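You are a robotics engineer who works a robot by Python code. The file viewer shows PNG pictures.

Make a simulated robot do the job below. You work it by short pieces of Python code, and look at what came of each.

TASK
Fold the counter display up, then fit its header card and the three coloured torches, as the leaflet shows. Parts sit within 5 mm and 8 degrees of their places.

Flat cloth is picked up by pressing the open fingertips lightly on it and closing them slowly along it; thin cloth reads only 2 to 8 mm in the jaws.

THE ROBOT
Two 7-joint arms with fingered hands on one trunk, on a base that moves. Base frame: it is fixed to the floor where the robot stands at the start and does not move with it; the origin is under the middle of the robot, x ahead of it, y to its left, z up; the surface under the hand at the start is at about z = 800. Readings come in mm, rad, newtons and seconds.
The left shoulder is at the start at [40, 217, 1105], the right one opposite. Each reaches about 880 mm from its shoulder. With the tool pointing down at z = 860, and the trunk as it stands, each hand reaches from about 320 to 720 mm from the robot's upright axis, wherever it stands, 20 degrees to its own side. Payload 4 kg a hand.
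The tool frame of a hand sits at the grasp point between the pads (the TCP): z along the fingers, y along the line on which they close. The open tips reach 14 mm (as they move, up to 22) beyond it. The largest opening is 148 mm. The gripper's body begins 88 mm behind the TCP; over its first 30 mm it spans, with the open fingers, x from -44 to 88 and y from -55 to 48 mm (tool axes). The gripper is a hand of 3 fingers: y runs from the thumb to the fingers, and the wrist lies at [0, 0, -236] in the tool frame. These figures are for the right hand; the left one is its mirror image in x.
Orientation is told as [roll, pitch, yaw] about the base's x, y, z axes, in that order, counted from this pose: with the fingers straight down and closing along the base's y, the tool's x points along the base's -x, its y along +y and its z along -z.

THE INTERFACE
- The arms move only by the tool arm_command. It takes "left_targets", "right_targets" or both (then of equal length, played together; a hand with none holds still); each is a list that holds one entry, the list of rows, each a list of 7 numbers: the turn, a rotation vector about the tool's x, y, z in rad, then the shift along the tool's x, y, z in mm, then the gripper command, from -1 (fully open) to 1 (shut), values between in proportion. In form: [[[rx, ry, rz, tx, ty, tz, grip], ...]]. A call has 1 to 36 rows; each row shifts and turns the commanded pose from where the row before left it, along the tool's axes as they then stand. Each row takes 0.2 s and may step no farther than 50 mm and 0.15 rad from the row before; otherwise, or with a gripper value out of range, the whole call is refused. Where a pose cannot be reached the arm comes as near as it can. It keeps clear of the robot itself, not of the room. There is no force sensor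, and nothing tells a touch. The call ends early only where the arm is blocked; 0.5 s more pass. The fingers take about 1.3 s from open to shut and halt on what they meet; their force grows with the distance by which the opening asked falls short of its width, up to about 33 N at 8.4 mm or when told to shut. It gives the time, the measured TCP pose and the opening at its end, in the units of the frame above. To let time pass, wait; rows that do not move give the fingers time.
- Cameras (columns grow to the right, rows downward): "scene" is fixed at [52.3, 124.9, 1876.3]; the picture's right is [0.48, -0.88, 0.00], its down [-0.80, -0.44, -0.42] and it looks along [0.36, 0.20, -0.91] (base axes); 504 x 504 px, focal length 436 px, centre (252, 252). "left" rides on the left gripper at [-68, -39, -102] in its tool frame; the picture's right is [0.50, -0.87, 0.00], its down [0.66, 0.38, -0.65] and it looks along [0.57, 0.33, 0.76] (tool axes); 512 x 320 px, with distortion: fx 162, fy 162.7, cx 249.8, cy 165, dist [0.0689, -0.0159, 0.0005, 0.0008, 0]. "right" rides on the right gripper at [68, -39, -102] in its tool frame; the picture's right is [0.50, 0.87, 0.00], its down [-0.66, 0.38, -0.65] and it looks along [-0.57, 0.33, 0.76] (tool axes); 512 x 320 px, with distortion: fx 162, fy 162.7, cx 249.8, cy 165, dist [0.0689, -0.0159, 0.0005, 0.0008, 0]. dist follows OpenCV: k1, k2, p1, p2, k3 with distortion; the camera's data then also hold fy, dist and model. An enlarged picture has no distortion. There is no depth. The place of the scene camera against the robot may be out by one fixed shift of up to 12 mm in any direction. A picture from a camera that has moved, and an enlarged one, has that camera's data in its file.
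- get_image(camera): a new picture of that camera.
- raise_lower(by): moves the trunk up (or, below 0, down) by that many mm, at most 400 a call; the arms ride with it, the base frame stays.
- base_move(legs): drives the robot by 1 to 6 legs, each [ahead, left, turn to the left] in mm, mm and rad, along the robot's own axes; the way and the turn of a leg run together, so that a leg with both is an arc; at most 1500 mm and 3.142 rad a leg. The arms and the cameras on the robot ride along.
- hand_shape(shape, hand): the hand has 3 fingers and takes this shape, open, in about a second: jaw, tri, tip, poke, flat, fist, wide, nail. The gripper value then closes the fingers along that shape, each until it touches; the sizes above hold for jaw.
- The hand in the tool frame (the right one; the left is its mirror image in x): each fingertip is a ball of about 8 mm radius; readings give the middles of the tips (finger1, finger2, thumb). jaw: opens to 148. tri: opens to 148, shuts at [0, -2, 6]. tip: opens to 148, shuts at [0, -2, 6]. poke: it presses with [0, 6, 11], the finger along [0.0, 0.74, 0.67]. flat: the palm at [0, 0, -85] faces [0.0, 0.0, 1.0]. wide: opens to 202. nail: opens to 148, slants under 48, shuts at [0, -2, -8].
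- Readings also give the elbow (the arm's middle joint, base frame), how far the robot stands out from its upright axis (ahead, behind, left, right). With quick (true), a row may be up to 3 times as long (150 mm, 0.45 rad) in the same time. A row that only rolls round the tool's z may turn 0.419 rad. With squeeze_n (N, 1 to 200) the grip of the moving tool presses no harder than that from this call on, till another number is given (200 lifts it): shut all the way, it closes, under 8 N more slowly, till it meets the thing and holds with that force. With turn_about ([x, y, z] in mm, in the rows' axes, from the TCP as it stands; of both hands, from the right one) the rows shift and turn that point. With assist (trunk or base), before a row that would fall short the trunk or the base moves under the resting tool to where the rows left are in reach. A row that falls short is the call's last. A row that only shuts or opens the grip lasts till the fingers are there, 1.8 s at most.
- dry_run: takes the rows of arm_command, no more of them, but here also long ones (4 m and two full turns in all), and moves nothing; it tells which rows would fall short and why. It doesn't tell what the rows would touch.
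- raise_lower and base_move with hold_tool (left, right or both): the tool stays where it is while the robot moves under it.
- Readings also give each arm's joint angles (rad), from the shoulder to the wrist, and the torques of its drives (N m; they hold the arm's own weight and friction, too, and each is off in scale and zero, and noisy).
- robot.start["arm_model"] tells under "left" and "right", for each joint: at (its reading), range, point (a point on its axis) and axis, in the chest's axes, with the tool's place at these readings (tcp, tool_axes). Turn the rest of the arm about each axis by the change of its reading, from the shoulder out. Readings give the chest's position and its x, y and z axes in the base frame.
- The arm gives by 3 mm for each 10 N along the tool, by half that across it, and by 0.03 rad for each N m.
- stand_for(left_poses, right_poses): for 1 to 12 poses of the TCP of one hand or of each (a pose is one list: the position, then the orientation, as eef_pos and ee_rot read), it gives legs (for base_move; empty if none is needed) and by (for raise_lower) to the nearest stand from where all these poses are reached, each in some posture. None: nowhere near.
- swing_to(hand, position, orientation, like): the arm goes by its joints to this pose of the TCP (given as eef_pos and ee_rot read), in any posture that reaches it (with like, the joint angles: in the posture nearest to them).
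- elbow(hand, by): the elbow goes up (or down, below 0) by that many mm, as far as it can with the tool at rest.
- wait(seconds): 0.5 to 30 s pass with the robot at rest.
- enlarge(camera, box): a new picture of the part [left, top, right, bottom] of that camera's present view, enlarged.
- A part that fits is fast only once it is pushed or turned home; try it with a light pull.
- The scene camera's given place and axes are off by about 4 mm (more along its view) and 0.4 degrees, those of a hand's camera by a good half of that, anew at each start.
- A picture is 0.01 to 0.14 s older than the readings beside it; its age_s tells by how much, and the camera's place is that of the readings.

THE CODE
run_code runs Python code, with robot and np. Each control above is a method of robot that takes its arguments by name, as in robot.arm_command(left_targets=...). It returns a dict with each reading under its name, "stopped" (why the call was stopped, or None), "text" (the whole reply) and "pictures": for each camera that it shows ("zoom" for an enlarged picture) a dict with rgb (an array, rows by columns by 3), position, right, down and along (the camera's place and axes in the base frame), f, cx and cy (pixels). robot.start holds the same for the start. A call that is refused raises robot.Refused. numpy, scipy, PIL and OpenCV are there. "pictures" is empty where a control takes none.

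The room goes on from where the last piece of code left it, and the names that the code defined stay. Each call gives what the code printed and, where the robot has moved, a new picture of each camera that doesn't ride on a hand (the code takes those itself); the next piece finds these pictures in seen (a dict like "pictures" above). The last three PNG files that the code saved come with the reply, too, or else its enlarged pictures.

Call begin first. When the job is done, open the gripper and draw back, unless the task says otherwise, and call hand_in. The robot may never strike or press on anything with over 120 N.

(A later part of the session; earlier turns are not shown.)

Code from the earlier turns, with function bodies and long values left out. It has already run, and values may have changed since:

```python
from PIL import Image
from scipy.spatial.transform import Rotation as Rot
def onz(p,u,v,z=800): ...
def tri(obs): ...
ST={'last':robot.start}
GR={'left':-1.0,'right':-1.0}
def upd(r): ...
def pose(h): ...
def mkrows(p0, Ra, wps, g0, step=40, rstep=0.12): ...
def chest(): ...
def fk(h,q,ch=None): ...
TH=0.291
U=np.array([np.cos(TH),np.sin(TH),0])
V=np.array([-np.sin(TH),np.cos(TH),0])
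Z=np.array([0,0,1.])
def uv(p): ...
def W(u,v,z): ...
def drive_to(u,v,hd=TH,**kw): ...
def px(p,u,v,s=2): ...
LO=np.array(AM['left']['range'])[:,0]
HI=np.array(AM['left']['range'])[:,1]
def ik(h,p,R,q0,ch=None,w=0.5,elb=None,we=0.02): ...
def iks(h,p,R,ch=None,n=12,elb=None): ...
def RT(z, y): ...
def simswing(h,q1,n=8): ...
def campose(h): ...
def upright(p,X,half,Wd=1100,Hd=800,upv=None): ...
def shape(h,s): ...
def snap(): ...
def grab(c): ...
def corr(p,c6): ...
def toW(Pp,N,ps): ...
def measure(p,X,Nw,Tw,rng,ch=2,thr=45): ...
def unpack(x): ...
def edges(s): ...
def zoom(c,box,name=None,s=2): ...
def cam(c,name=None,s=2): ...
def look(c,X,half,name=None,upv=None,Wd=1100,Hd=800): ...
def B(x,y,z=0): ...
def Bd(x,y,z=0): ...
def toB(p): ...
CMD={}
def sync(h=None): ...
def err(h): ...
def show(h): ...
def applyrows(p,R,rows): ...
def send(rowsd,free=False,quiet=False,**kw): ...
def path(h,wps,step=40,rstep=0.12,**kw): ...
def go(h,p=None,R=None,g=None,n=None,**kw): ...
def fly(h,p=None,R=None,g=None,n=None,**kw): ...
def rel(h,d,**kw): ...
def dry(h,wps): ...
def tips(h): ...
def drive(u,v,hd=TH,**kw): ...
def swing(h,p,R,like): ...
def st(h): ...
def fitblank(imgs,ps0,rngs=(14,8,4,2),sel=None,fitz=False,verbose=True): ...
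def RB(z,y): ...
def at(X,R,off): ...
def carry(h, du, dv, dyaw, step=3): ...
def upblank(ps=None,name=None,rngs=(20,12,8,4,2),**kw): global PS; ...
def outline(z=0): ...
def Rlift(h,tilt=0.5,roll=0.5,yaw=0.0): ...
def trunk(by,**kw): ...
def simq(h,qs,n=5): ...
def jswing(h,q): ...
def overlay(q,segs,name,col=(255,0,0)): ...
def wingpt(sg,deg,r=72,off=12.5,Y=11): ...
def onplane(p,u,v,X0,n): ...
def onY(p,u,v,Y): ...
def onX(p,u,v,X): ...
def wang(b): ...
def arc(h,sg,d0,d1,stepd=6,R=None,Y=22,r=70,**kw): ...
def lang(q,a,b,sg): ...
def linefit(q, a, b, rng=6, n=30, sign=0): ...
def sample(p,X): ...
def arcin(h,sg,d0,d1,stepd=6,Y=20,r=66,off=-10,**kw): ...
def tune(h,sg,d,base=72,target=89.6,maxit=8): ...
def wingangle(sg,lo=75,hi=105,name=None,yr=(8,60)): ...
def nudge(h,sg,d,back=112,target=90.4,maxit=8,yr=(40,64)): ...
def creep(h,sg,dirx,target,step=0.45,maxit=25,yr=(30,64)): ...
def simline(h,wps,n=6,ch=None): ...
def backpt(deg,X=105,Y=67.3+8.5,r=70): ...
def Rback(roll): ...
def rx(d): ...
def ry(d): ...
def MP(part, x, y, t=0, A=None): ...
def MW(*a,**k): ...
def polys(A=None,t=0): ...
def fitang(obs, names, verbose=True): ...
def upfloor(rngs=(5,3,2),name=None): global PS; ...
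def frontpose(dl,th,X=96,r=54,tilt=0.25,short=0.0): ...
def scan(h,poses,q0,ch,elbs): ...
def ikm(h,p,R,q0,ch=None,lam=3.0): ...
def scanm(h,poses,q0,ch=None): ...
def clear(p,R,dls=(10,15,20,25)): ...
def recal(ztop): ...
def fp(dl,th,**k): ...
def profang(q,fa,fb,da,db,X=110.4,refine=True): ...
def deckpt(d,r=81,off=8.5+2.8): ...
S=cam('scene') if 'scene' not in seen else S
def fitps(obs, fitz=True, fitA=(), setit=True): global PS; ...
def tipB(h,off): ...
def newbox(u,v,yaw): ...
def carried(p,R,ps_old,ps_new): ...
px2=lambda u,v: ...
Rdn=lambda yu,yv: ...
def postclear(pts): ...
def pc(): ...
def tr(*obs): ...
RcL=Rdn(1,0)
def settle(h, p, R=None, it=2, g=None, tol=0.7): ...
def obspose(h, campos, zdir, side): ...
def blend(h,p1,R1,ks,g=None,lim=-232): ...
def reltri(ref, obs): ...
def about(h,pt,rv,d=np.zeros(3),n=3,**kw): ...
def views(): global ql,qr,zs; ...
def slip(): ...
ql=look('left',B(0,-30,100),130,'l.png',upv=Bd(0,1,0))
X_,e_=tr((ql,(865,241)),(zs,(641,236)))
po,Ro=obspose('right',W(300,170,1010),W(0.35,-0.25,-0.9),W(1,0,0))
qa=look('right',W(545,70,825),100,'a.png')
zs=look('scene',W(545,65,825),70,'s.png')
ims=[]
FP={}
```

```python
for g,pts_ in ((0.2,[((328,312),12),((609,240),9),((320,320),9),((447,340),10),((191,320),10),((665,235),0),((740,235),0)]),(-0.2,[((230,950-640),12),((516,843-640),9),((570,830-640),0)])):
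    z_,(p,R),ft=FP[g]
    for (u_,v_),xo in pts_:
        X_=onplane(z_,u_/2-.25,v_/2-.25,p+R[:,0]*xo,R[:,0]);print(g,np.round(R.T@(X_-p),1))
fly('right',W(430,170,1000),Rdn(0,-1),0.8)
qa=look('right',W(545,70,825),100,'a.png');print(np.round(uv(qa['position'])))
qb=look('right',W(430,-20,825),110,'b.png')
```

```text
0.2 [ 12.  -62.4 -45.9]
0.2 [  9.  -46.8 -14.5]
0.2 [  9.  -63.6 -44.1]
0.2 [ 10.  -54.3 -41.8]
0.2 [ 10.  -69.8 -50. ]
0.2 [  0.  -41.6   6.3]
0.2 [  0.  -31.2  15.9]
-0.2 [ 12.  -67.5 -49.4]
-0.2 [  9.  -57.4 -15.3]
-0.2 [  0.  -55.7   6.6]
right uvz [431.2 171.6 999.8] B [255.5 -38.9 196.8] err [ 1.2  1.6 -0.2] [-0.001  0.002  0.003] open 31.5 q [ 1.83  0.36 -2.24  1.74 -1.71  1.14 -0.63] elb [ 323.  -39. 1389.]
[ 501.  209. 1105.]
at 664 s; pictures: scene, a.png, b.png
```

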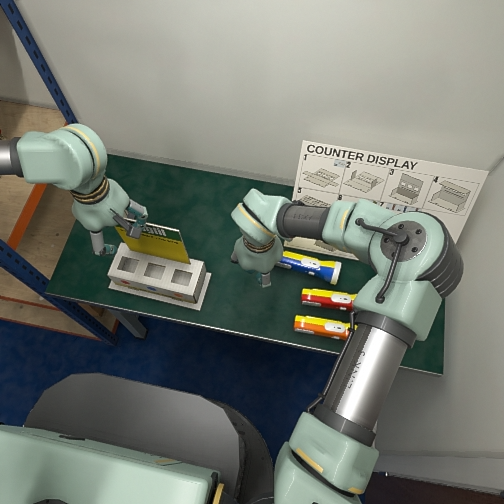

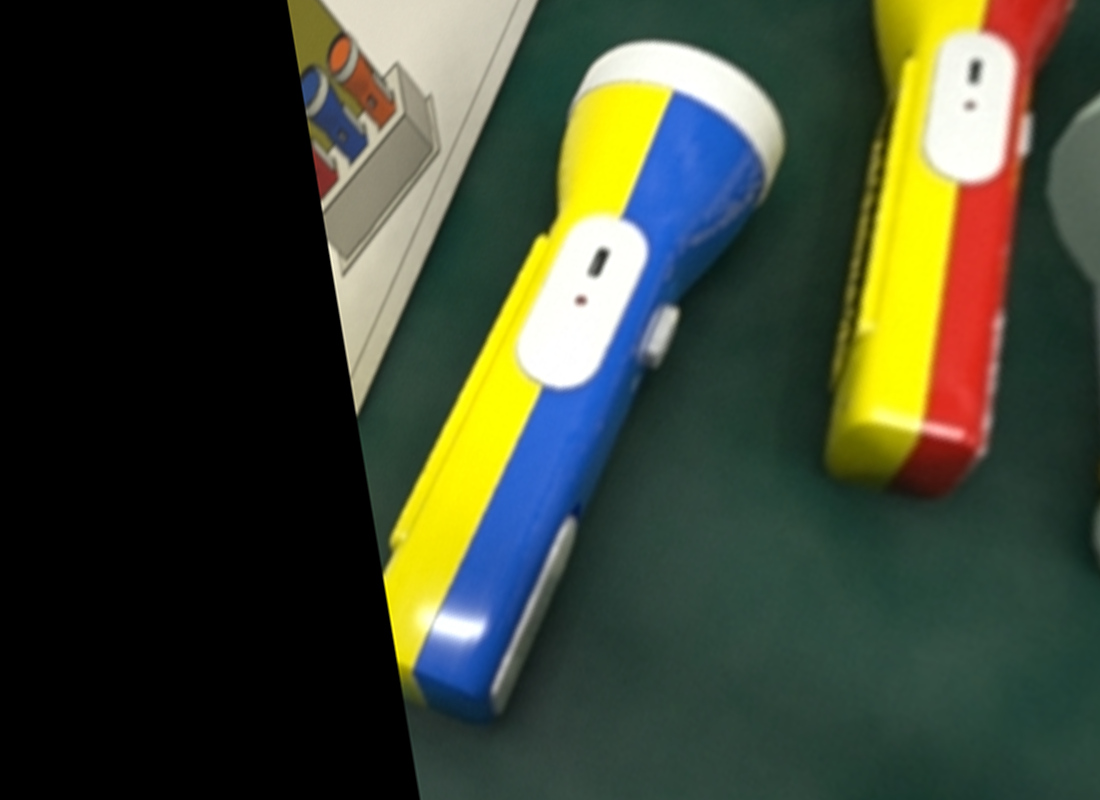

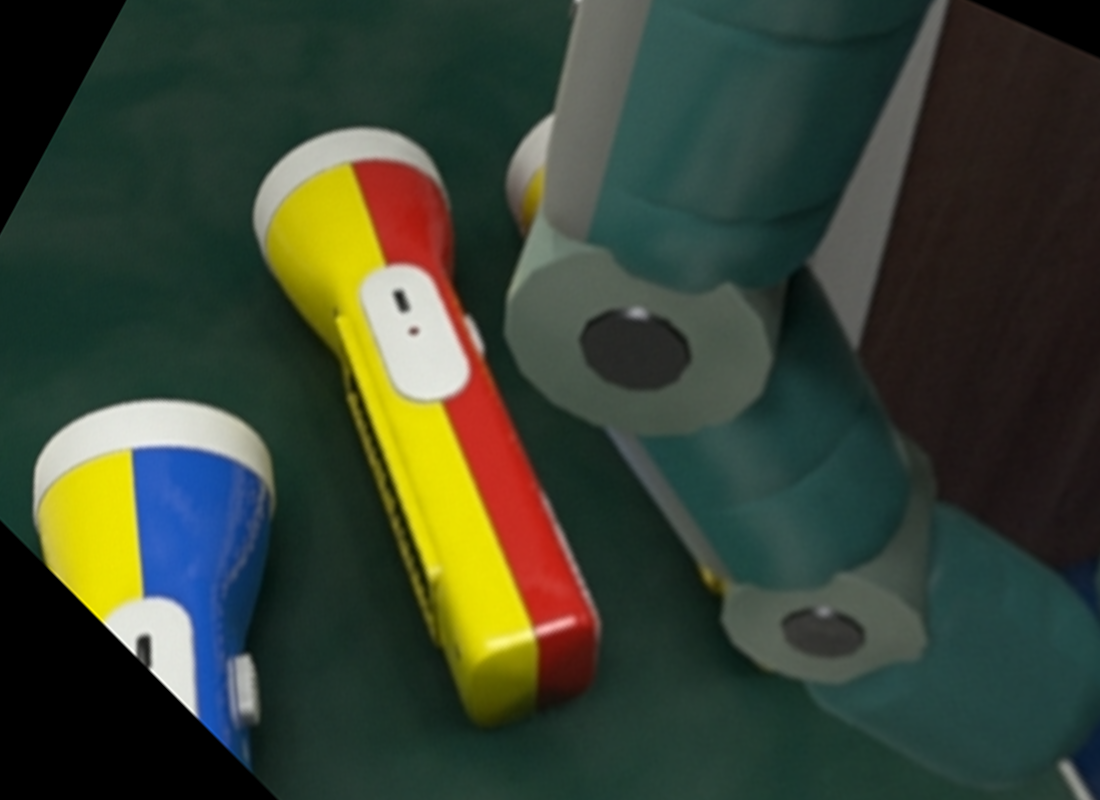

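```python
zt=look('scene',W(545,65,825),70)
Image.fromarray(zt['rgb']).save('s.png')
zs_old=zs
# features on blue: LED, USB port, seam at bezel, seam at tail, switch
for nm,a_,b_ in [('led',(581,300),(635,386)),('usb',(599,262),(702,392)),('seam_bezel',(674,89),(1001,400)),('seam_tail',(414,671),(85,348)),('ovalTailEnd',(540,384),(499,378)),('ovalHeadEnd',(622,216),(783,402)),('switch',(664,337),(680,543))]:
    X_,e_=tr((qa,a_),(zs_old,b_));print(nm,np.round(uv(X_),1),e_)
def Ttool_R(a,f): # right body grasp axes
    return np.stack([-a,-f,np.cross(a,f)],1)
def Ttool_L(a,f,lam=np.radians(15)):
    z_=-a*np.cos(lam)-f*np.sin(lam);y_=-f*np.cos(lam)+a*np.sin(lam);return np.stack([np.cross(y_,z_),y_,z_],1)
c,C=chest();print(uv(c))
def marg(q): return round(float(np.minimum(q-LO,HI-q).min()),2)
for cz in (1316,1200):
  ch=(W(-55,283,cz),Rot.from_rotvec([0,0,TH]).as_matrix())
  for tilt in (0,30,45):
    for yaw in (180,150,210):
        Q=Rot.from_rotvec([0,0,np.radians(yaw)]).as_matrix()
        a=Q@(Z*np.cos(np.radians(tilt))-V*np.sin(np.radians(tilt)));f=Q@(-U)
        G=W(400,200,950)
        qr_,er_=ikm('right',G,Ttool_R(a,f),[1.0,0.6,-1.6,1.8,-2,0.8,0.3],ch)
        ql_,el_=ikm('left',G+a*85,Ttool_L(a,f),[1.4,0.4,-1.6,1.7,2.1,-1.8,-1.0],ch)
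        print(cz,tilt,yaw,'R',np.round(qr_,1),marg(qr_),round(er_,1),np.round(uv(fk('right',qr_,ch)[2][3])),'L',np.round(ql_,1),marg(ql_),round(el_,1),np.round(uv(fk('left',ql_,ch)[2][3])))
```

```text
led [542.2  50.3 841. ] [1.4, 1.4]
usb [541.   38.7 841.7] [1.5, 1.5]
seam_bezel [536.1 -11.8 851.9] [1.6, 1.6]
seam_tail [552.2 145.9 828.5] [0.5, 0.5]
ovalTailEnd [545.3  73.5 836.7] [1.6, 1.6]
ovalHeadEnd [539.   24.8 843.2] [1.7, 1.7]
switch [521.9  41.3 819. ] [1.3, 1.3]
[ -53.939  280.676 1318.1  ]
1316 0 180 R [ 0.7  0.7 -1.2  1.2 -0.7  1.3 -0.9] 1.07 0.0 [ 177. -139. 1083.] L [ 1.4 -0.  -1.5  1.2  2.3 -2.1 -1.2] 0.36 0.0 [ 341.  452. 1264.]
1316 0 150 R [ 0.1  0.6 -0.5  1.7 -1.   0.7 -0.4] 0.84 0.0 [  34. -120. 1004.] L [ 1.4 -0.1 -1.5  1.1  2.4 -2.2 -1.6] 0.28 0.0 [ 337.  424. 1268.]
1316 0 210 R [ 1.   0.2 -1.8  0.2 -1.2  2.6 -1.7] 0.16 5.0 [ 283.   24. 1112.] L [ 1.4  0.1 -1.5  1.3  2.3 -1.8 -0.8] 0.46 0.0 [ 345.  488. 1269.]
1316 30 180 R [ 0.9  0.8 -1.3  1.6 -1.2  0.9 -0. ] 0.9 0.0 [ 196. -179. 1146.] L [ 1.2  0.3 -1.3  1.5  2.2 -1.6 -1.6] 0.69 0.0 [ 316.  594. 1202.]
1316 30 150 R [ 0.5  0.8 -1.   2.  -2.3  0.6  1.2] 0.51 0.0 [ 119. -190. 1092.] L [ 1.2  0.1 -1.1  1.   2.4 -2.3 -2. ] 0.45 0.0 [ 326.  493. 1194.]
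1316 30 210 R [ 1.1  0.6 -1.5  1.1 -1.3  1.6 -0.7] 0.95 0.0 [ 272. -101. 1165.] L [ 1.2  0.5 -1.4  1.9  1.7 -1.3 -0.9] 0.6 0.0 [ 299.  633. 1194.]
1316 45 180 R [ 1.   0.8 -1.4  1.7 -1.6  0.9  0.4] 0.77 0.0 [ 222. -174. 1176.] L [ 1.   0.5 -1.2  1.5  2.2 -1.5 -1.9] 0.66 0.0 [ 279.  633. 1153.]
1316 45 150 R [ 0.8  0.8 -1.3  2.1 -2.5  0.9  1.5] 0.38 0.0 [ 179. -187. 1137.] L [ 1.1  0.  -0.9  0.8  2.5 -2.4 -2.2] 0.37 0.0 [ 316.  491. 1169.]
1316 45 210 R [ 1.2  0.6 -1.5  1.4 -1.5  1.4 -0.4] 1.0 0.0 [ 275. -115. 1189.] L [ 1.   0.6 -1.3  2.   1.5 -1.  -1.2] 0.48 0.0 [ 249.  685. 1152.]
1200 0 180 R [ 0.8  0.8 -1.1  1.6 -0.6  1.  -0.5] 0.93 0.0 [ 175. -187. 1018.] L [ 1.6 -0.  -1.4  1.2  2.6 -2.3 -1. ] 0.24 0.0 [ 344.  450. 1219.]
1200 0 150 R [ 0.7  1.  -1.3  2.  -2.1 -0.3  1.6] 0.48 0.0 [ 133. -225. 1034.] L [ 1.7 -0.1 -1.5  1.1  2.7 -2.3 -1.5] 0.18 0.0 [ 338.  423. 1239.]
1200 0 210 R [ 1.1  0.5 -1.4  1.  -1.   2.  -1. ] 0.87 0.0 [ 271.  -96. 1043.] L [ 1.5  0.  -1.3  1.3  2.5 -2.2 -0.5] 0.36 0.0 [ 348.  482. 1202.]
1200 30 180 R [ 1.   0.9 -1.2  1.8 -1.4  1.   0.3] 0.68 0.0 [ 202. -201. 1075.] L [ 1.3  0.3 -1.   1.6  2.4 -2.  -1.3] 0.49 0.0 [ 328.  576. 1111.]
1200 30 150 R [ 0.7  0.9 -1.   2.2 -2.3  0.8  1.5] 0.28 0.0 [ 154. -214. 1035.] L [ 1.4  0.1 -1.1  1.1  2.7 -2.4 -1.8] 0.15 0.0 [ 345.  502. 1154.]
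1200 30 210 R [ 1.2  0.6 -1.3  1.4 -1.3  1.7 -0.5] 1.05 0.0 [ 271. -132. 1092.] L [ 1.4  0.5 -1.3  2.   2.  -1.5 -0.8] 0.56 0.0 [ 319.  632. 1157.]
1200 45 180 R [ 1.2  0.8 -1.4  1.9 -1.6  1.1  0.6] 0.61 0.0 [ 232. -190. 1119.] L [ 1.1  0.4 -0.9  1.6  2.3 -1.8 -1.6] 0.54 0.0 [ 298.  623. 1067.]
1200 45 150 R [ 1.3  0.9 -1.6  2.2 -2.3  0.9  1.7] 0.28 0.0 [ 222. -206. 1140.] L [ 1.3  0.1 -1.   1.   2.8 -2.4 -1.9] 0.08 0.0 [ 337.  514. 1114.]
1200 45 210 R [ 1.3  0.7 -1.5  1.5 -1.4  1.5 -0.2] 0.98 0.0 [ 281. -136. 1136.] L [ 1.2  0.6 -1.2  2.1  1.7 -1.2 -0.9] 0.37 0.0 [ 280.  686. 1106.]
at 664 s; pictures: s.png
```

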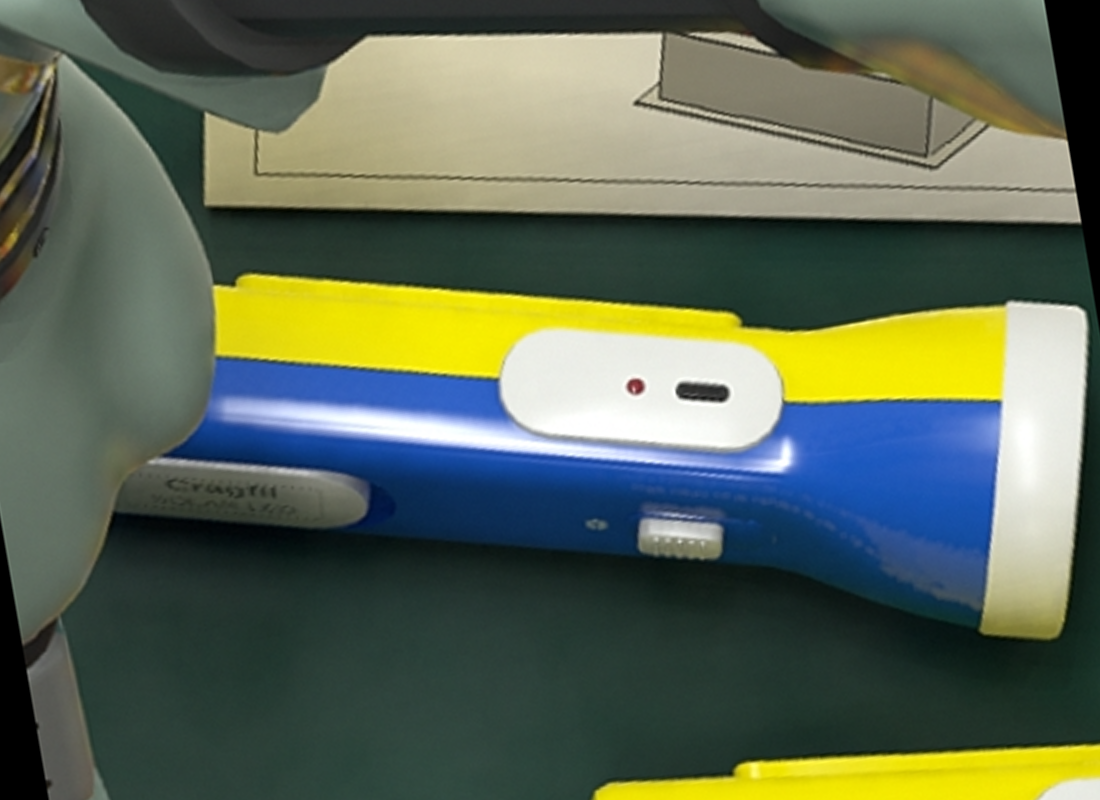

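```python
def torchframe(q_,tail_px,bez_px):
    t_=onz(q_,*tail_px,833);b_=onz(q_,*bez_px,855.5)
    t_[2]=817;b_[2]=828
    a_=(b_-t_)/np.linalg.norm(b_-t_);f_=np.cross(a_,Z);f_/=np.linalg.norm(f_)
    if f_@U>0: f_=-f_
    print('tail',np.round(uv(t_),1),'bezel',np.round(uv(b_),1),'len',round(np.linalg.norm(b_-t_),1))
    return t_,a_,f_
T0,Ta,Tf=torchframe(zs_old,(85,348),(1001,400))
print('leaflet foot',uv(onz(zs_old,204,205,803)),uv(onz(zs_old,1075,222,803)))
print('head dia',np.linalg.norm(onz(zs_old,1045,302,828)-onz(zs_old,1020,638,828)))
drive(-50,310);print(pc())
Rpk=Ttool_R(Ta,Tf);Gp=T0+Ta*68-Tf*9-Rpk[:,2]*8
print(np.round(uv(Gp),1))
simline('right',[(Gp+Z*110,Rpk),(Gp,Rpk)])
print(dry('right',[(Gp+Z*110,Rpk,0.1),(Gp,Rpk,0.1)]))
```

```text
tail [549.8 146.1 817. ] bezel [532.9 -10.8 828. ] len 158.1
leaflet foot [591.921 126.531 803.   ] [591.615 -31.354 803.   ]
head dia 64.09262555858322
base [-48.667 313.963   0.   ] 0.294 None [585.0, 276.0, 481.0, 397.0]
92
[551.5  78.2 829.7]
[ 1.64  0.38 -2.3   1.13 -1.55  1.2  -2.73] res 0.0 elb [ 343.  -17. 1320.]
[ 1.37  0.28 -2.27  0.82 -1.53  1.1  -2.82] res 0.0 elb [ 340.   17. 1228.]
every row is in reach
at 666 s; pictures: scene
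```

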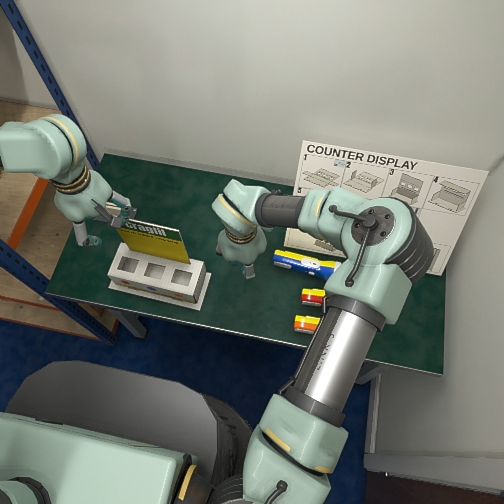

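```python
brl=onz(S,443,274,803);print(uv(brl),uv(onplane(S,488,170,brl,V)))
fly('left',W(370,400,1130),RcL,0.0);print(pc())
sync('right')
fly('right',Gp+Z*120-U*20,Rpk,0.15)
fly('right',Gp+Z*55,Rpk,0.15,3)
settle('right',Gp+Z*55,Rpk)
qa=look('right',T0+Ta*70,90,'a.png')
segs=[(T0+Z*17,T0+Ta*158+Z*29)]+[(t,t-Rpk[:,2]*-55) for t in tips('right')]
overlay(qa,segs,'a.png')
print(np.round([uv(t) for t in tips('right')],1))
```

```text
[ 596.938 -300.034  803.   ] [ 757.702 -300.034 1049.513]
left uvz [ 372.2  398.3 1126.9] B [  31.6 -107.6  323.9] err [ 2.2 -1.7 -3.1] [0.002 0.004 0.005] open 73.7 q [ 1.87  0.47 -1.79  2.01  2.28 -1.66  2.  ] elb [ 317.  669. 1410.]
118
right uvz [532.4  79.5 951.5] B [343.1  66.2 148.5] err [0.9 1.3 1.8] [-0.001  0.001 -0.004] open 62.7 q [ 1.68  0.45 -2.26  1.3  -1.66  1.22 -2.61] elb [ 330.  -41. 1335.]
right uvz [551.2  76.4 886.9] B [345.4  85.1  83.9] err [-0.3 -1.9  2.2] [-0.001  0.001 -0.004] open 62.8 q [ 1.51  0.37 -2.23  1.05 -1.63  1.18 -2.72] elb [ 338.  -14. 1278.]
settled [-0.5  1.2 -1.4] [-0.001 -0.     0.004]
[[574.4 110.7 874.7]
 [567.3  43.6 879.4]
 [511.2  82.9 877.4]]
at 674 s; pictures: scene, a.png
```

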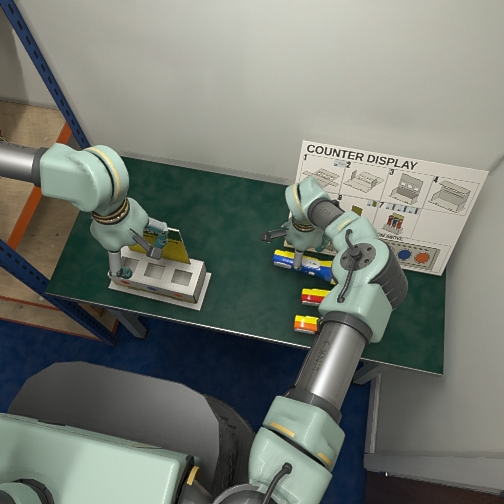

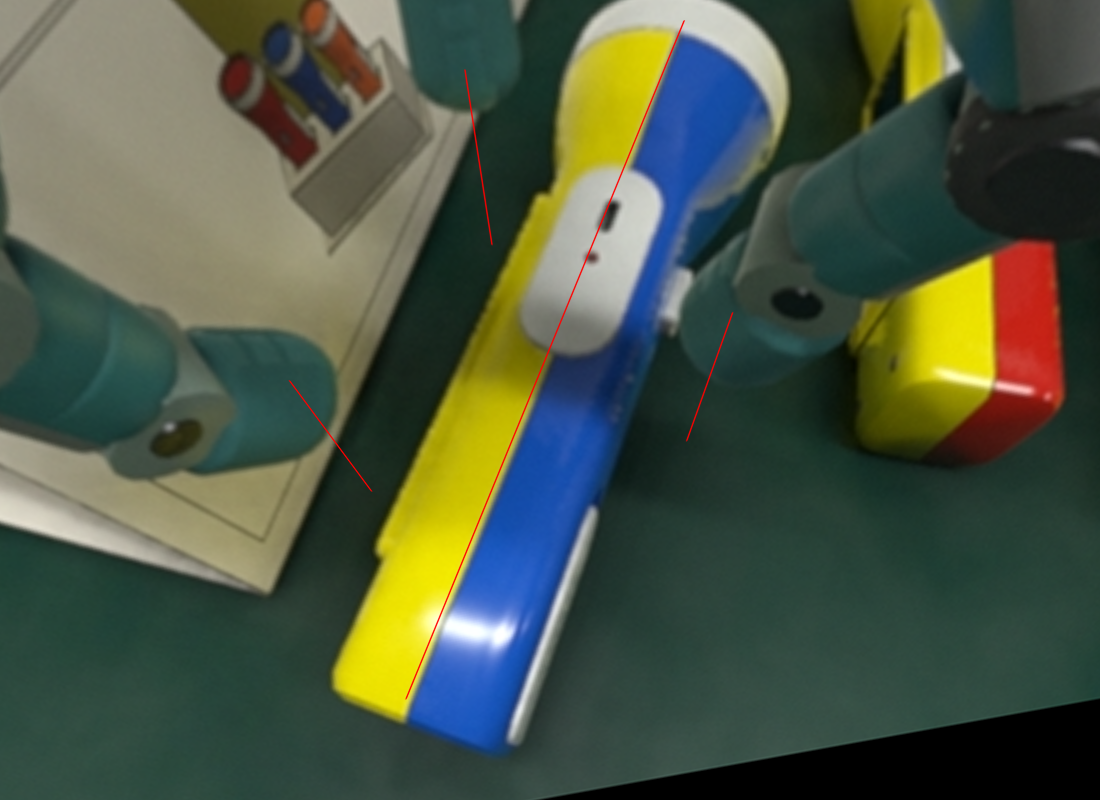

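```python
off=CMD['right'][0]-(Gp+Z*55)
go('right',None,None,0.0,2,quiet=True)
go('right',Gp+off+Z*1,None,0.0,7)
settle('right',Gp,Rpk)
go('right',None,None,1,1,squeeze_n=20)
go('right',None,None,1,3,quiet=True)
st('right')
qa=look('right',T0+Ta*70,90,'a.png')
go('right',CMD['right'][0]+Z*25-U*3,None,None,5)
st('right')
qb=look('right',T0+Ta*70+Z*25,90,'b.png')
```

```text
right uvz [551.3  77.9 829.4] B [343.9  85.2  26.4] err [-0.4 -0.9 -0.1] [-0.001  0.002  0.006] open 73.2 q [ 1.37  0.31 -2.21  0.87 -1.61  1.12 -2.79] elb [ 337.    7. 1232.]
settled [0.2 0.6 0.1] [ 0.003 -0.006 -0.002]
right uvz [551.9  78.8 829.9] B [343.   85.7  26.9] err [ 0.8  1.2 -0.3] [-0.001 -0.002  0.001] open 41.2 q [ 1.37  0.32 -2.21  0.88 -1.62  1.11 -2.77] elb [ 337.   10. 1228.]
right err [0.943 0.911 0.116] [-0.001 -0.002  0.001] tipz [19.3, 18.6, 20.6] [[22.8, 14.9, 6.6], [-9.5, 10.0, 9.4], [-0.3, -35.8, 6.5]] [17.85, 0.49, 4.29, -1.18, 0.34, 0.26, -0.02]
right uvz [548.9  77.4 855.3] B [344.5  82.8  52.3] err [ 0.8 -0.2  0.1] [ 0.002 -0.003 -0.   ] open 33.6 q [ 1.44  0.36 -2.22  1.   -1.64  1.13 -2.72] elb [ 334.  -10. 1257.]
right err [ 0.783 -0.231  0.116] [ 0.002 -0.003 -0.   ] tipz [50.2, 48.3, 46.5] [[11.4, 7.8, 1.4], [0.1, 9.0, 4.1], [-0.2, -35.6, 5.6]] [19.83, 0.7, 5.13, -1.68, 0.05, 0.16, -0.02]
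at 683 s; pictures: scene, a.png, b.png
```

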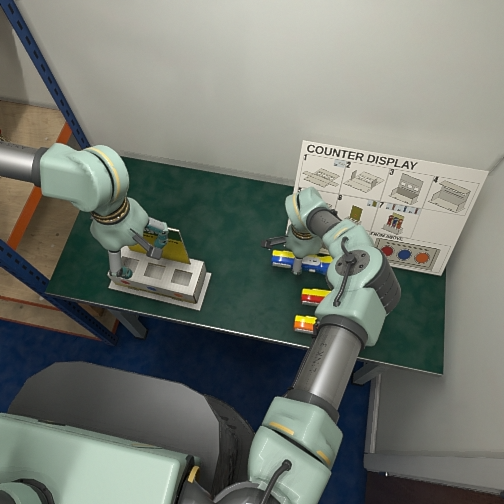

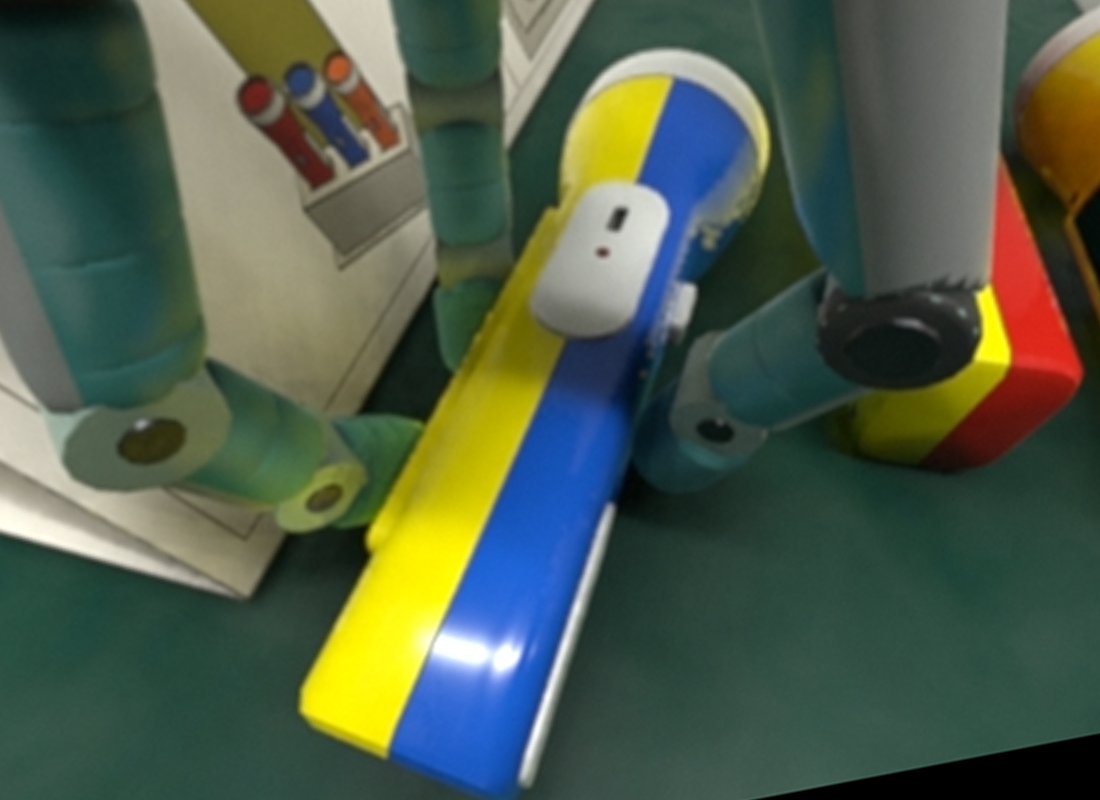

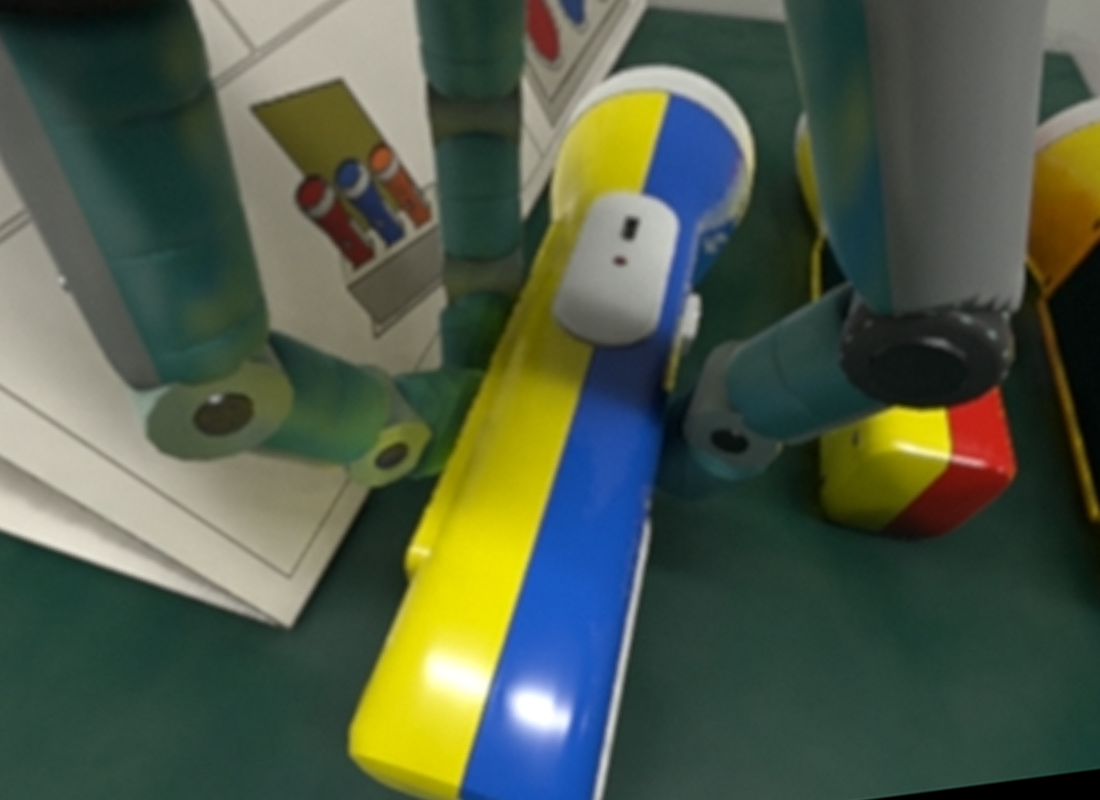

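```python
go('right',CMD['right'][0]-Z*24+U*1,None,None,8)
st('right')
go('right',None,None,0.0,8)
go('right',CMD['right'][0]+Z*40,None,None,4)
qa=look('right',T0+Ta*70,90,'a.png')
print(np.round([uv(t) for t in tips('right')],1))
```

```text
right uvz [548.7  76.5 832.9] B [345.4  82.6  29.9] err [-0.4 -1.1  1.7] [ 0.002 -0.003 -0.   ] open 34.9 q [ 1.38  0.33 -2.21  0.91 -1.63  1.11 -2.76] elb [ 337.    3. 1232.]
right err [-0.379 -1.121  1.716] [ 0.002 -0.003 -0.   ] tipz [29.1, 25.0, 23.4] [[9.1, 7.4, 0.3], [-2.0, 8.1, 5.1], [0.0, -35.7, 6.3]] [18.73, 0.69, 4.72, -2.19, 0.0, 0.03, -0.07]
right uvz [549.8  77.8 831. ] B [344.   83.7  28. ] err [ 0.8  0.2 -0.2] [ 0.002 -0.003 -0.   ] open 73.1 q [ 1.38  0.33 -2.21  0.9  -1.63  1.11 -2.76] elb [ 334.    5. 1231.]
right uvz [549.1  77.9 870.4] B [344.   83.   67.4] err [ 0.1  0.3 -0.8] [ 0.    -0.002 -0.002] open 73.2 q [ 1.47  0.37 -2.22  1.03 -1.65  1.15 -2.71] elb [ 338.  -14. 1265.]
[[576.3 113.6 862.4]
 [567.9  37.5 866.4]
 [504.2  82.9 864.2]]
at 689 s; pictures: scene, a.png
```

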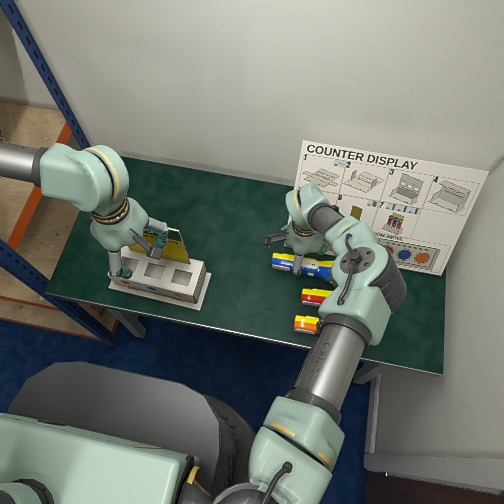

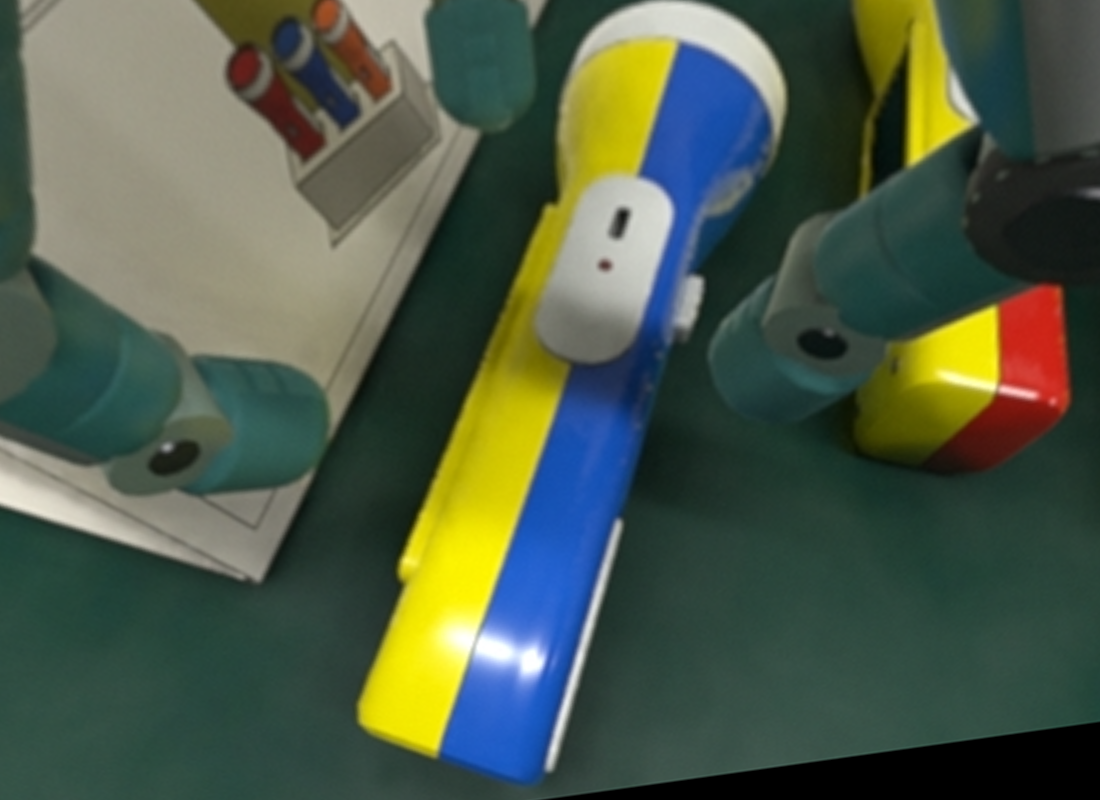

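```python
def torchframe(q_,tail_px,bez_px,zt=834,zb_=857):
    t_=onz(q_,*tail_px,zt);b_=onz(q_,*bez_px,zb_)
    t_[2]=817.5;b_[2]=829
    a_=(b_-t_)/np.linalg.norm(b_-t_);f_=np.cross(a_,Z);f_/=np.linalg.norm(f_)
    if f_@U>0: f_=-f_
    print('tail',np.round(uv(t_),1),'bezel',np.round(uv(b_),1),'len',round(np.linalg.norm(b_-t_),1))
    return t_,a_,f_
T0,Ta,Tf=torchframe(qa,(440,756),(678,41))
sw=onz(qa,688,310,824);print('switch along',(sw-T0)@Ta)
Rpk=Ttool_R(Ta,Tf);Gp=T0+Ta*min(81,(sw-T0)@Ta-24)-Tf*9-Rpk[:,2]*6.5
go('right',Gp+Z*38,Rpk,0.0,2)
go('right',Gp+Z*1,Rpk,0.0,6)
settle('right',Gp,Rpk)
def ft(h): print(GR[h],ST['last'][h+'_opening'],ST['last'][h+'_fingertips'])
go('right',None,None,0.25,3,quiet=True,squeeze_n=30);ft('right')
for g in (0.32,0.39,0.46):
    go('right',None,None,g,4,quiet=True);ft('right')
qa=look('right',T0+Ta*70,90,'a.png')
```

```text
tail [538.7 152.3 817.5] bezel [535.1  -5.1 829. ] len 157.8
switch along 107.76660150110534
right uvz [546.7  70.9 868.1] B [351.1  80.9  65.1] err [ 0.9 -0.8  0.2] [ 0.002 -0.003  0.004] open 73.2 q [ 1.47  0.38 -2.22  1.05 -1.66  1.13 -2.79] elb [ 337.  -18. 1265.]
right uvz [545.9  71.  829.6] B [351.1  80.1  26.6] err [ 0.1 -0.8 -1.3] [ 0.002 -0.003  0.004] open 73.2 q [ 1.38  0.34 -2.21  0.93 -1.64  1.1  -2.83] elb [ 336.   -3. 1233.]
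settled [-0.3 -0.7  1.1] [-0.005  0.006  0.   ]
0.25 55.4 [[31.1, 17.7, 6.3], [-30.7, 18.2, 5.8], [-0.3, -35.5, 5.8]]
0.32 50.7 [[28.6, 18.0, 5.3], [-29.0, 16.5, 6.3], [0.2, -34.1, 6.1]]
0.39 45.8 [[23.0, 14.6, 4.1], [-23.7, 14.3, 4.7], [-0.1, -31.8, 6.7]]
0.46 44.0 [[18.4, 12.1, 3.1], [-16.7, 12.6, 2.8], [-0.1, -31.8, 6.7]]
at 699 s; pictures: scene, a.png
```

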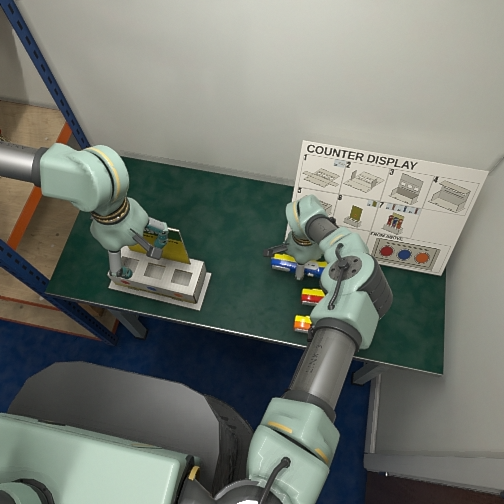

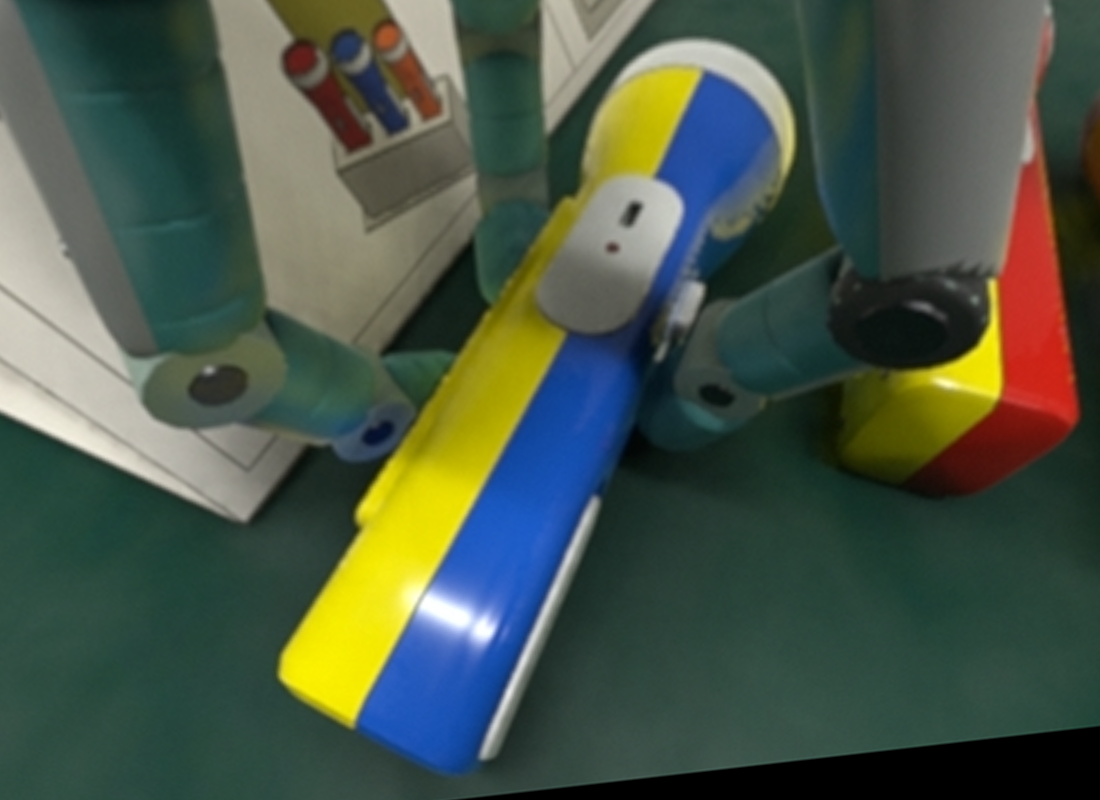

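```python
p,R=pose('right');TI=dict(o=R.T@(T0-p),a=R.T@Ta,f=R.T@Tf)
def tsegs(h,TI):
    p,R=pose(h);o=p+R@TI['o'];a=R@TI['a'];f=R@TI['f'];s_=np.cross(f,a)
    s_=s_*np.sign(s_@(R@TI.get('s',np.array([0,0,-1.]))))
    sg=[(o+s_*16.5,o+a*118+s_*20),(o+a*118+s_*20,o+a*158+s_*28),(o,o+a*172)]
    for d_ in(158,172):
        c_=[o+a*d_+29.2*(np.cos(t)*f+np.sin(t)*s_) for t in np.linspace(0,2*np.pi,25)];sg+=list(zip(c_,c_[1:]))
    c_=[o+14*i*f+16.5*j*s_ for i,j in((1,1),(1,-1),(-1,-1),(-1,1),(1,1))];sg+=list(zip(c_,c_[1:]))
    return sg
im1=overlay(qa,tsegs('right',TI),None)
go('right',CMD['right'][0]+Z*15,None,None,5);ft('right')
upd(robot.wait(seconds=1));ft('right')
p,R=pose('right')
qb=look('right',p+R@TI['o']+R@TI['a']*70,90)
Image.fromarray(np.vstack([im1,overlay(qb,tsegs('right',TI),None)])).resize((825,1200)).save('a.png')
```

```text
right uvz [545.9  74.2 844.8] B [347.8  80.   41.8] err [ 1.2  1.8 -0.6] [0.    0.    0.009] open 42.9 q [ 1.42  0.35 -2.22  0.98 -1.65  1.13 -2.81] elb [ 332.   -6. 1246.]
0.46 42.9 [[13.8, 13.0, 0.8], [-14.1, 13.5, 2.2], [-0.1, -30.6, 5.3]]
0.46 42.9 [[13.4, 14.4, 2.0], [-14.1, 13.5, 2.2], [-0.1, -30.6, 5.3]]
at 702 s; pictures: scene, a.png
```

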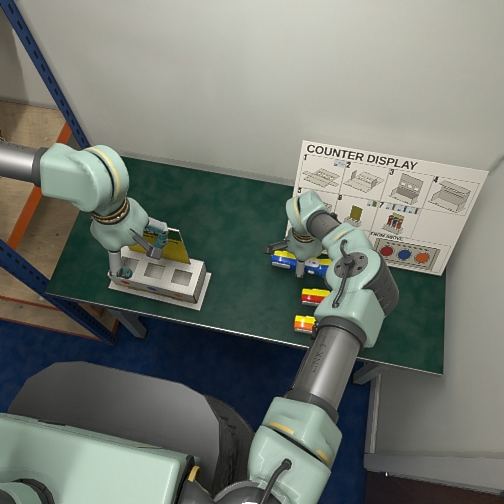

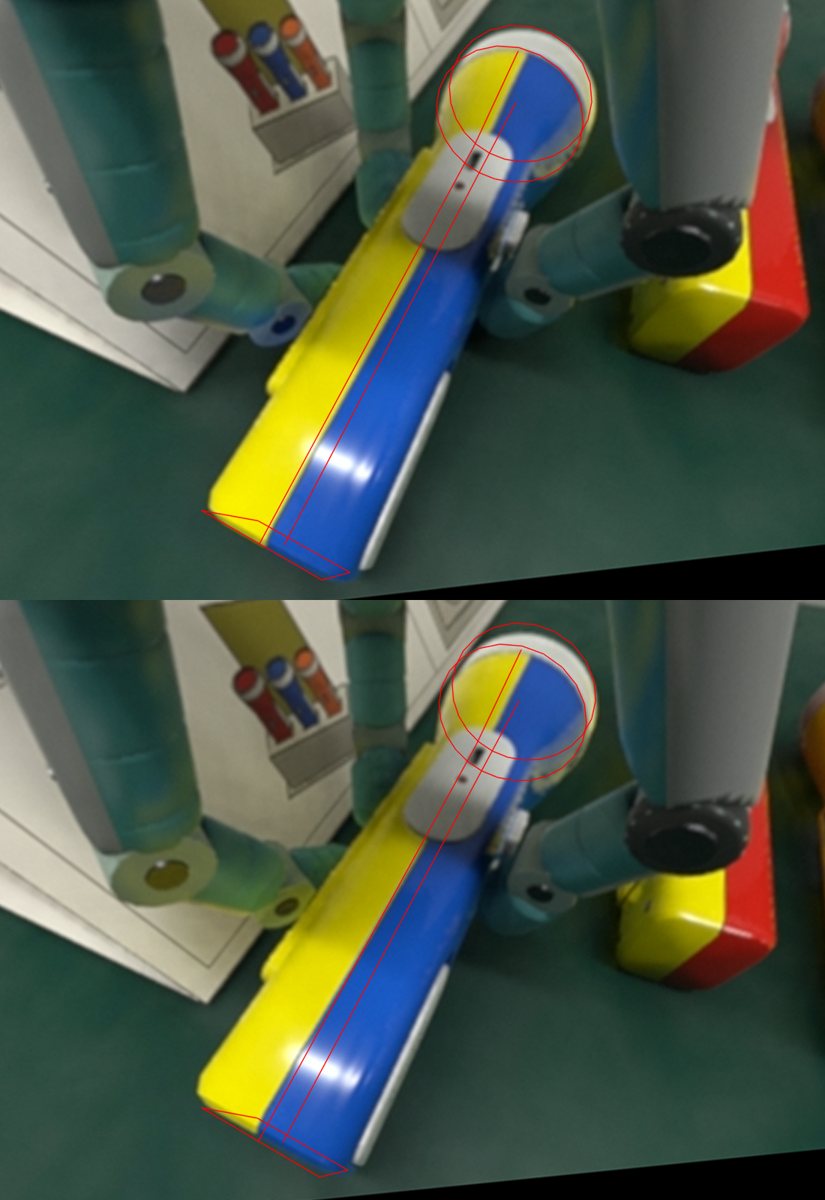

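```python
go('right',CMD['right'][0]+Z*60-U*10,None,None,6);ft('right')
def yawR(d): return Rot.from_rotvec([0,0,np.radians(d)]).as_matrix()
def hand_af(tilt,yaw):
    Q=yawR(yaw);return Q@(Z*np.cos(np.radians(tilt))-V*np.sin(np.radians(tilt))),Q@(-U)
HG=W(385,150,950);Ha,Hf=hand_af(30,185)
PY=W(430,150,950)
wpR=[(PY,Ttool_R(*hand_af(90,0))),(PY,Ttool_R(*hand_af(85,-90))),(PY,Ttool_R(*hand_af(75,-175))),(HG,Ttool_R(Ha,Hf))]
simline('right',wpR)
RH=Ttool_L(Ha,Hf);PH=HG+Ha*76
print(np.round(uv(PH)),np.round(uv(PH+RH@np.array([-68,-39,-102]))))
PL=W(360,290,1130)
wpL=[(PL,RcL),(PL,Rdn(0,-1)),(PH+Ha*90,RH),(PH,RH)]
simline('left',wpL)
```

```text
right uvz [533.9  73.  907. ] B [349.6  68.  104. ] err [-0.8  0.6  1.6] [0.001 0.001 0.008] open 42.3 q [ 1.57  0.43 -2.24  1.21 -1.69  1.18 -2.72] elb [ 332.  -32. 1299.]
0.46 42.3 [[13.4, 14.4, 2.0], [-14.1, 13.5, 2.2], [-0.1, -30.6, 5.3]]
[ 1.7   0.49 -2.23  1.77 -1.88  1.14 -2.21] res 0.0 elb [ 327.  -57. 1343.]
[ 1.61  0.52 -2.07  1.68 -1.88  1.33 -0.82] res 0.0 elb [ 325.  -63. 1315.]
[ 1.43  0.73 -1.82  1.75 -1.91  1.22  0.57] res 0.0 elb [ 283. -126. 1269.]
[ 0.9   0.96 -1.38  1.57 -1.08  1.07 -0.36] res 0.0 elb [ 182. -186. 1176.]
[ 382.  188. 1016.] [ 437.  296. 1058.]
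[ 1.87  0.18 -1.77  1.85  2.29 -1.62  2.1 ] res 0.0 elb [ 344.  564. 1418.]
[ 1.62  0.19 -1.47  1.85  2.33 -2.04  0.78] res 0.0 elb [ 356.  568. 1339.]
[ 1.    0.13 -0.81  1.71  2.18 -2.22 -1.01] res 0.0 elb [ 311.  554. 1139.]
[ 0.83 -0.01 -0.78  1.56  1.91 -2.19 -1.2 ] res 0.0 elb [ 277.  502. 1089.]
at 704 s; pictures: scene
```

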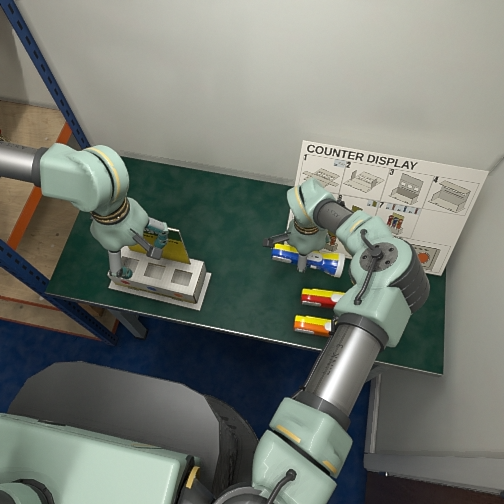

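```python
HG=W(385,135,950);wpR[-1]=(HG,Ttool_R(Ha,Hf))
for p_,R_ in wpR:
    go('right',p_,R_,None,None,step=25,rstep=0.1);ft('right')
    if uv(ST['last']['right_elbow'])[1]<-225: raise RuntimeError('elbow')
p,R=pose('right')
zs=look('scene',p,120)
overlay(zs,tsegs('right',TI),'s.png')
qb=look('right',p+R@TI['o']+R@TI['a']*70,90,upv=-R[:,2])
overlay(qb,tsegs('right',TI),'a.png')
```

```text
right uvz [431.5 150.1 949.6] B [276.9 -37.6 146.6] err [ 1.5  0.1 -0.4] [-0.001 -0.004  0.001] open 42.3 q [ 1.69  0.52 -2.19  1.78 -1.92  1.17 -2.22] elb [ 318.  -61. 1342.]
0.46 42.3 [[13.4, 14.4, 2.0], [-14.1, 13.5, 2.2], [-0.1, -30.6, 5.3]]
right uvz [429.1 149.9 950.5] B [277.3 -40.  147.5] err [-0.9 -0.1  0.5] [ 0.001 -0.001  0.004] open 42.7 q [ 1.58  0.55 -2.02  1.7  -1.93  1.37 -0.83] elb [ 320.  -66. 1310.]
0.46 42.7 [[13.4, 14.4, 2.0], [-14.1, 13.5, 2.2], [-0.1, -30.6, 5.3]]
right uvz [430.4 148.7 949. ] B [278.4 -38.7 146. ] err [ 0.4 -1.3 -1. ] [ 0.001 -0.001  0.003] open 42.4 q [ 1.38  0.75 -1.74  1.76 -1.97  1.29  0.55] elb [ 274. -128. 1260.]
0.46 42.4 [[13.4, 14.4, 2.0], [-14.1, 13.5, 2.2], [-0.1, -30.6, 5.3]]
right uvz [384.3 134.4 951.2] B [294.7 -84.1 148.2] err [-0.7 -0.6  1.2] [ 0.001 -0.002 -0.004] open 42.7 q [ 0.88  0.99 -1.35  1.56 -1.08  1.11 -0.4 ] elb [ 171. -189. 1180.]
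0.46 42.7 [[14.2, 13.8, 2.7], [-14.1, 13.5, 2.2], [-0.1, -30.6, 5.3]]
at 715 s; pictures: scene, s.png, a.png
```

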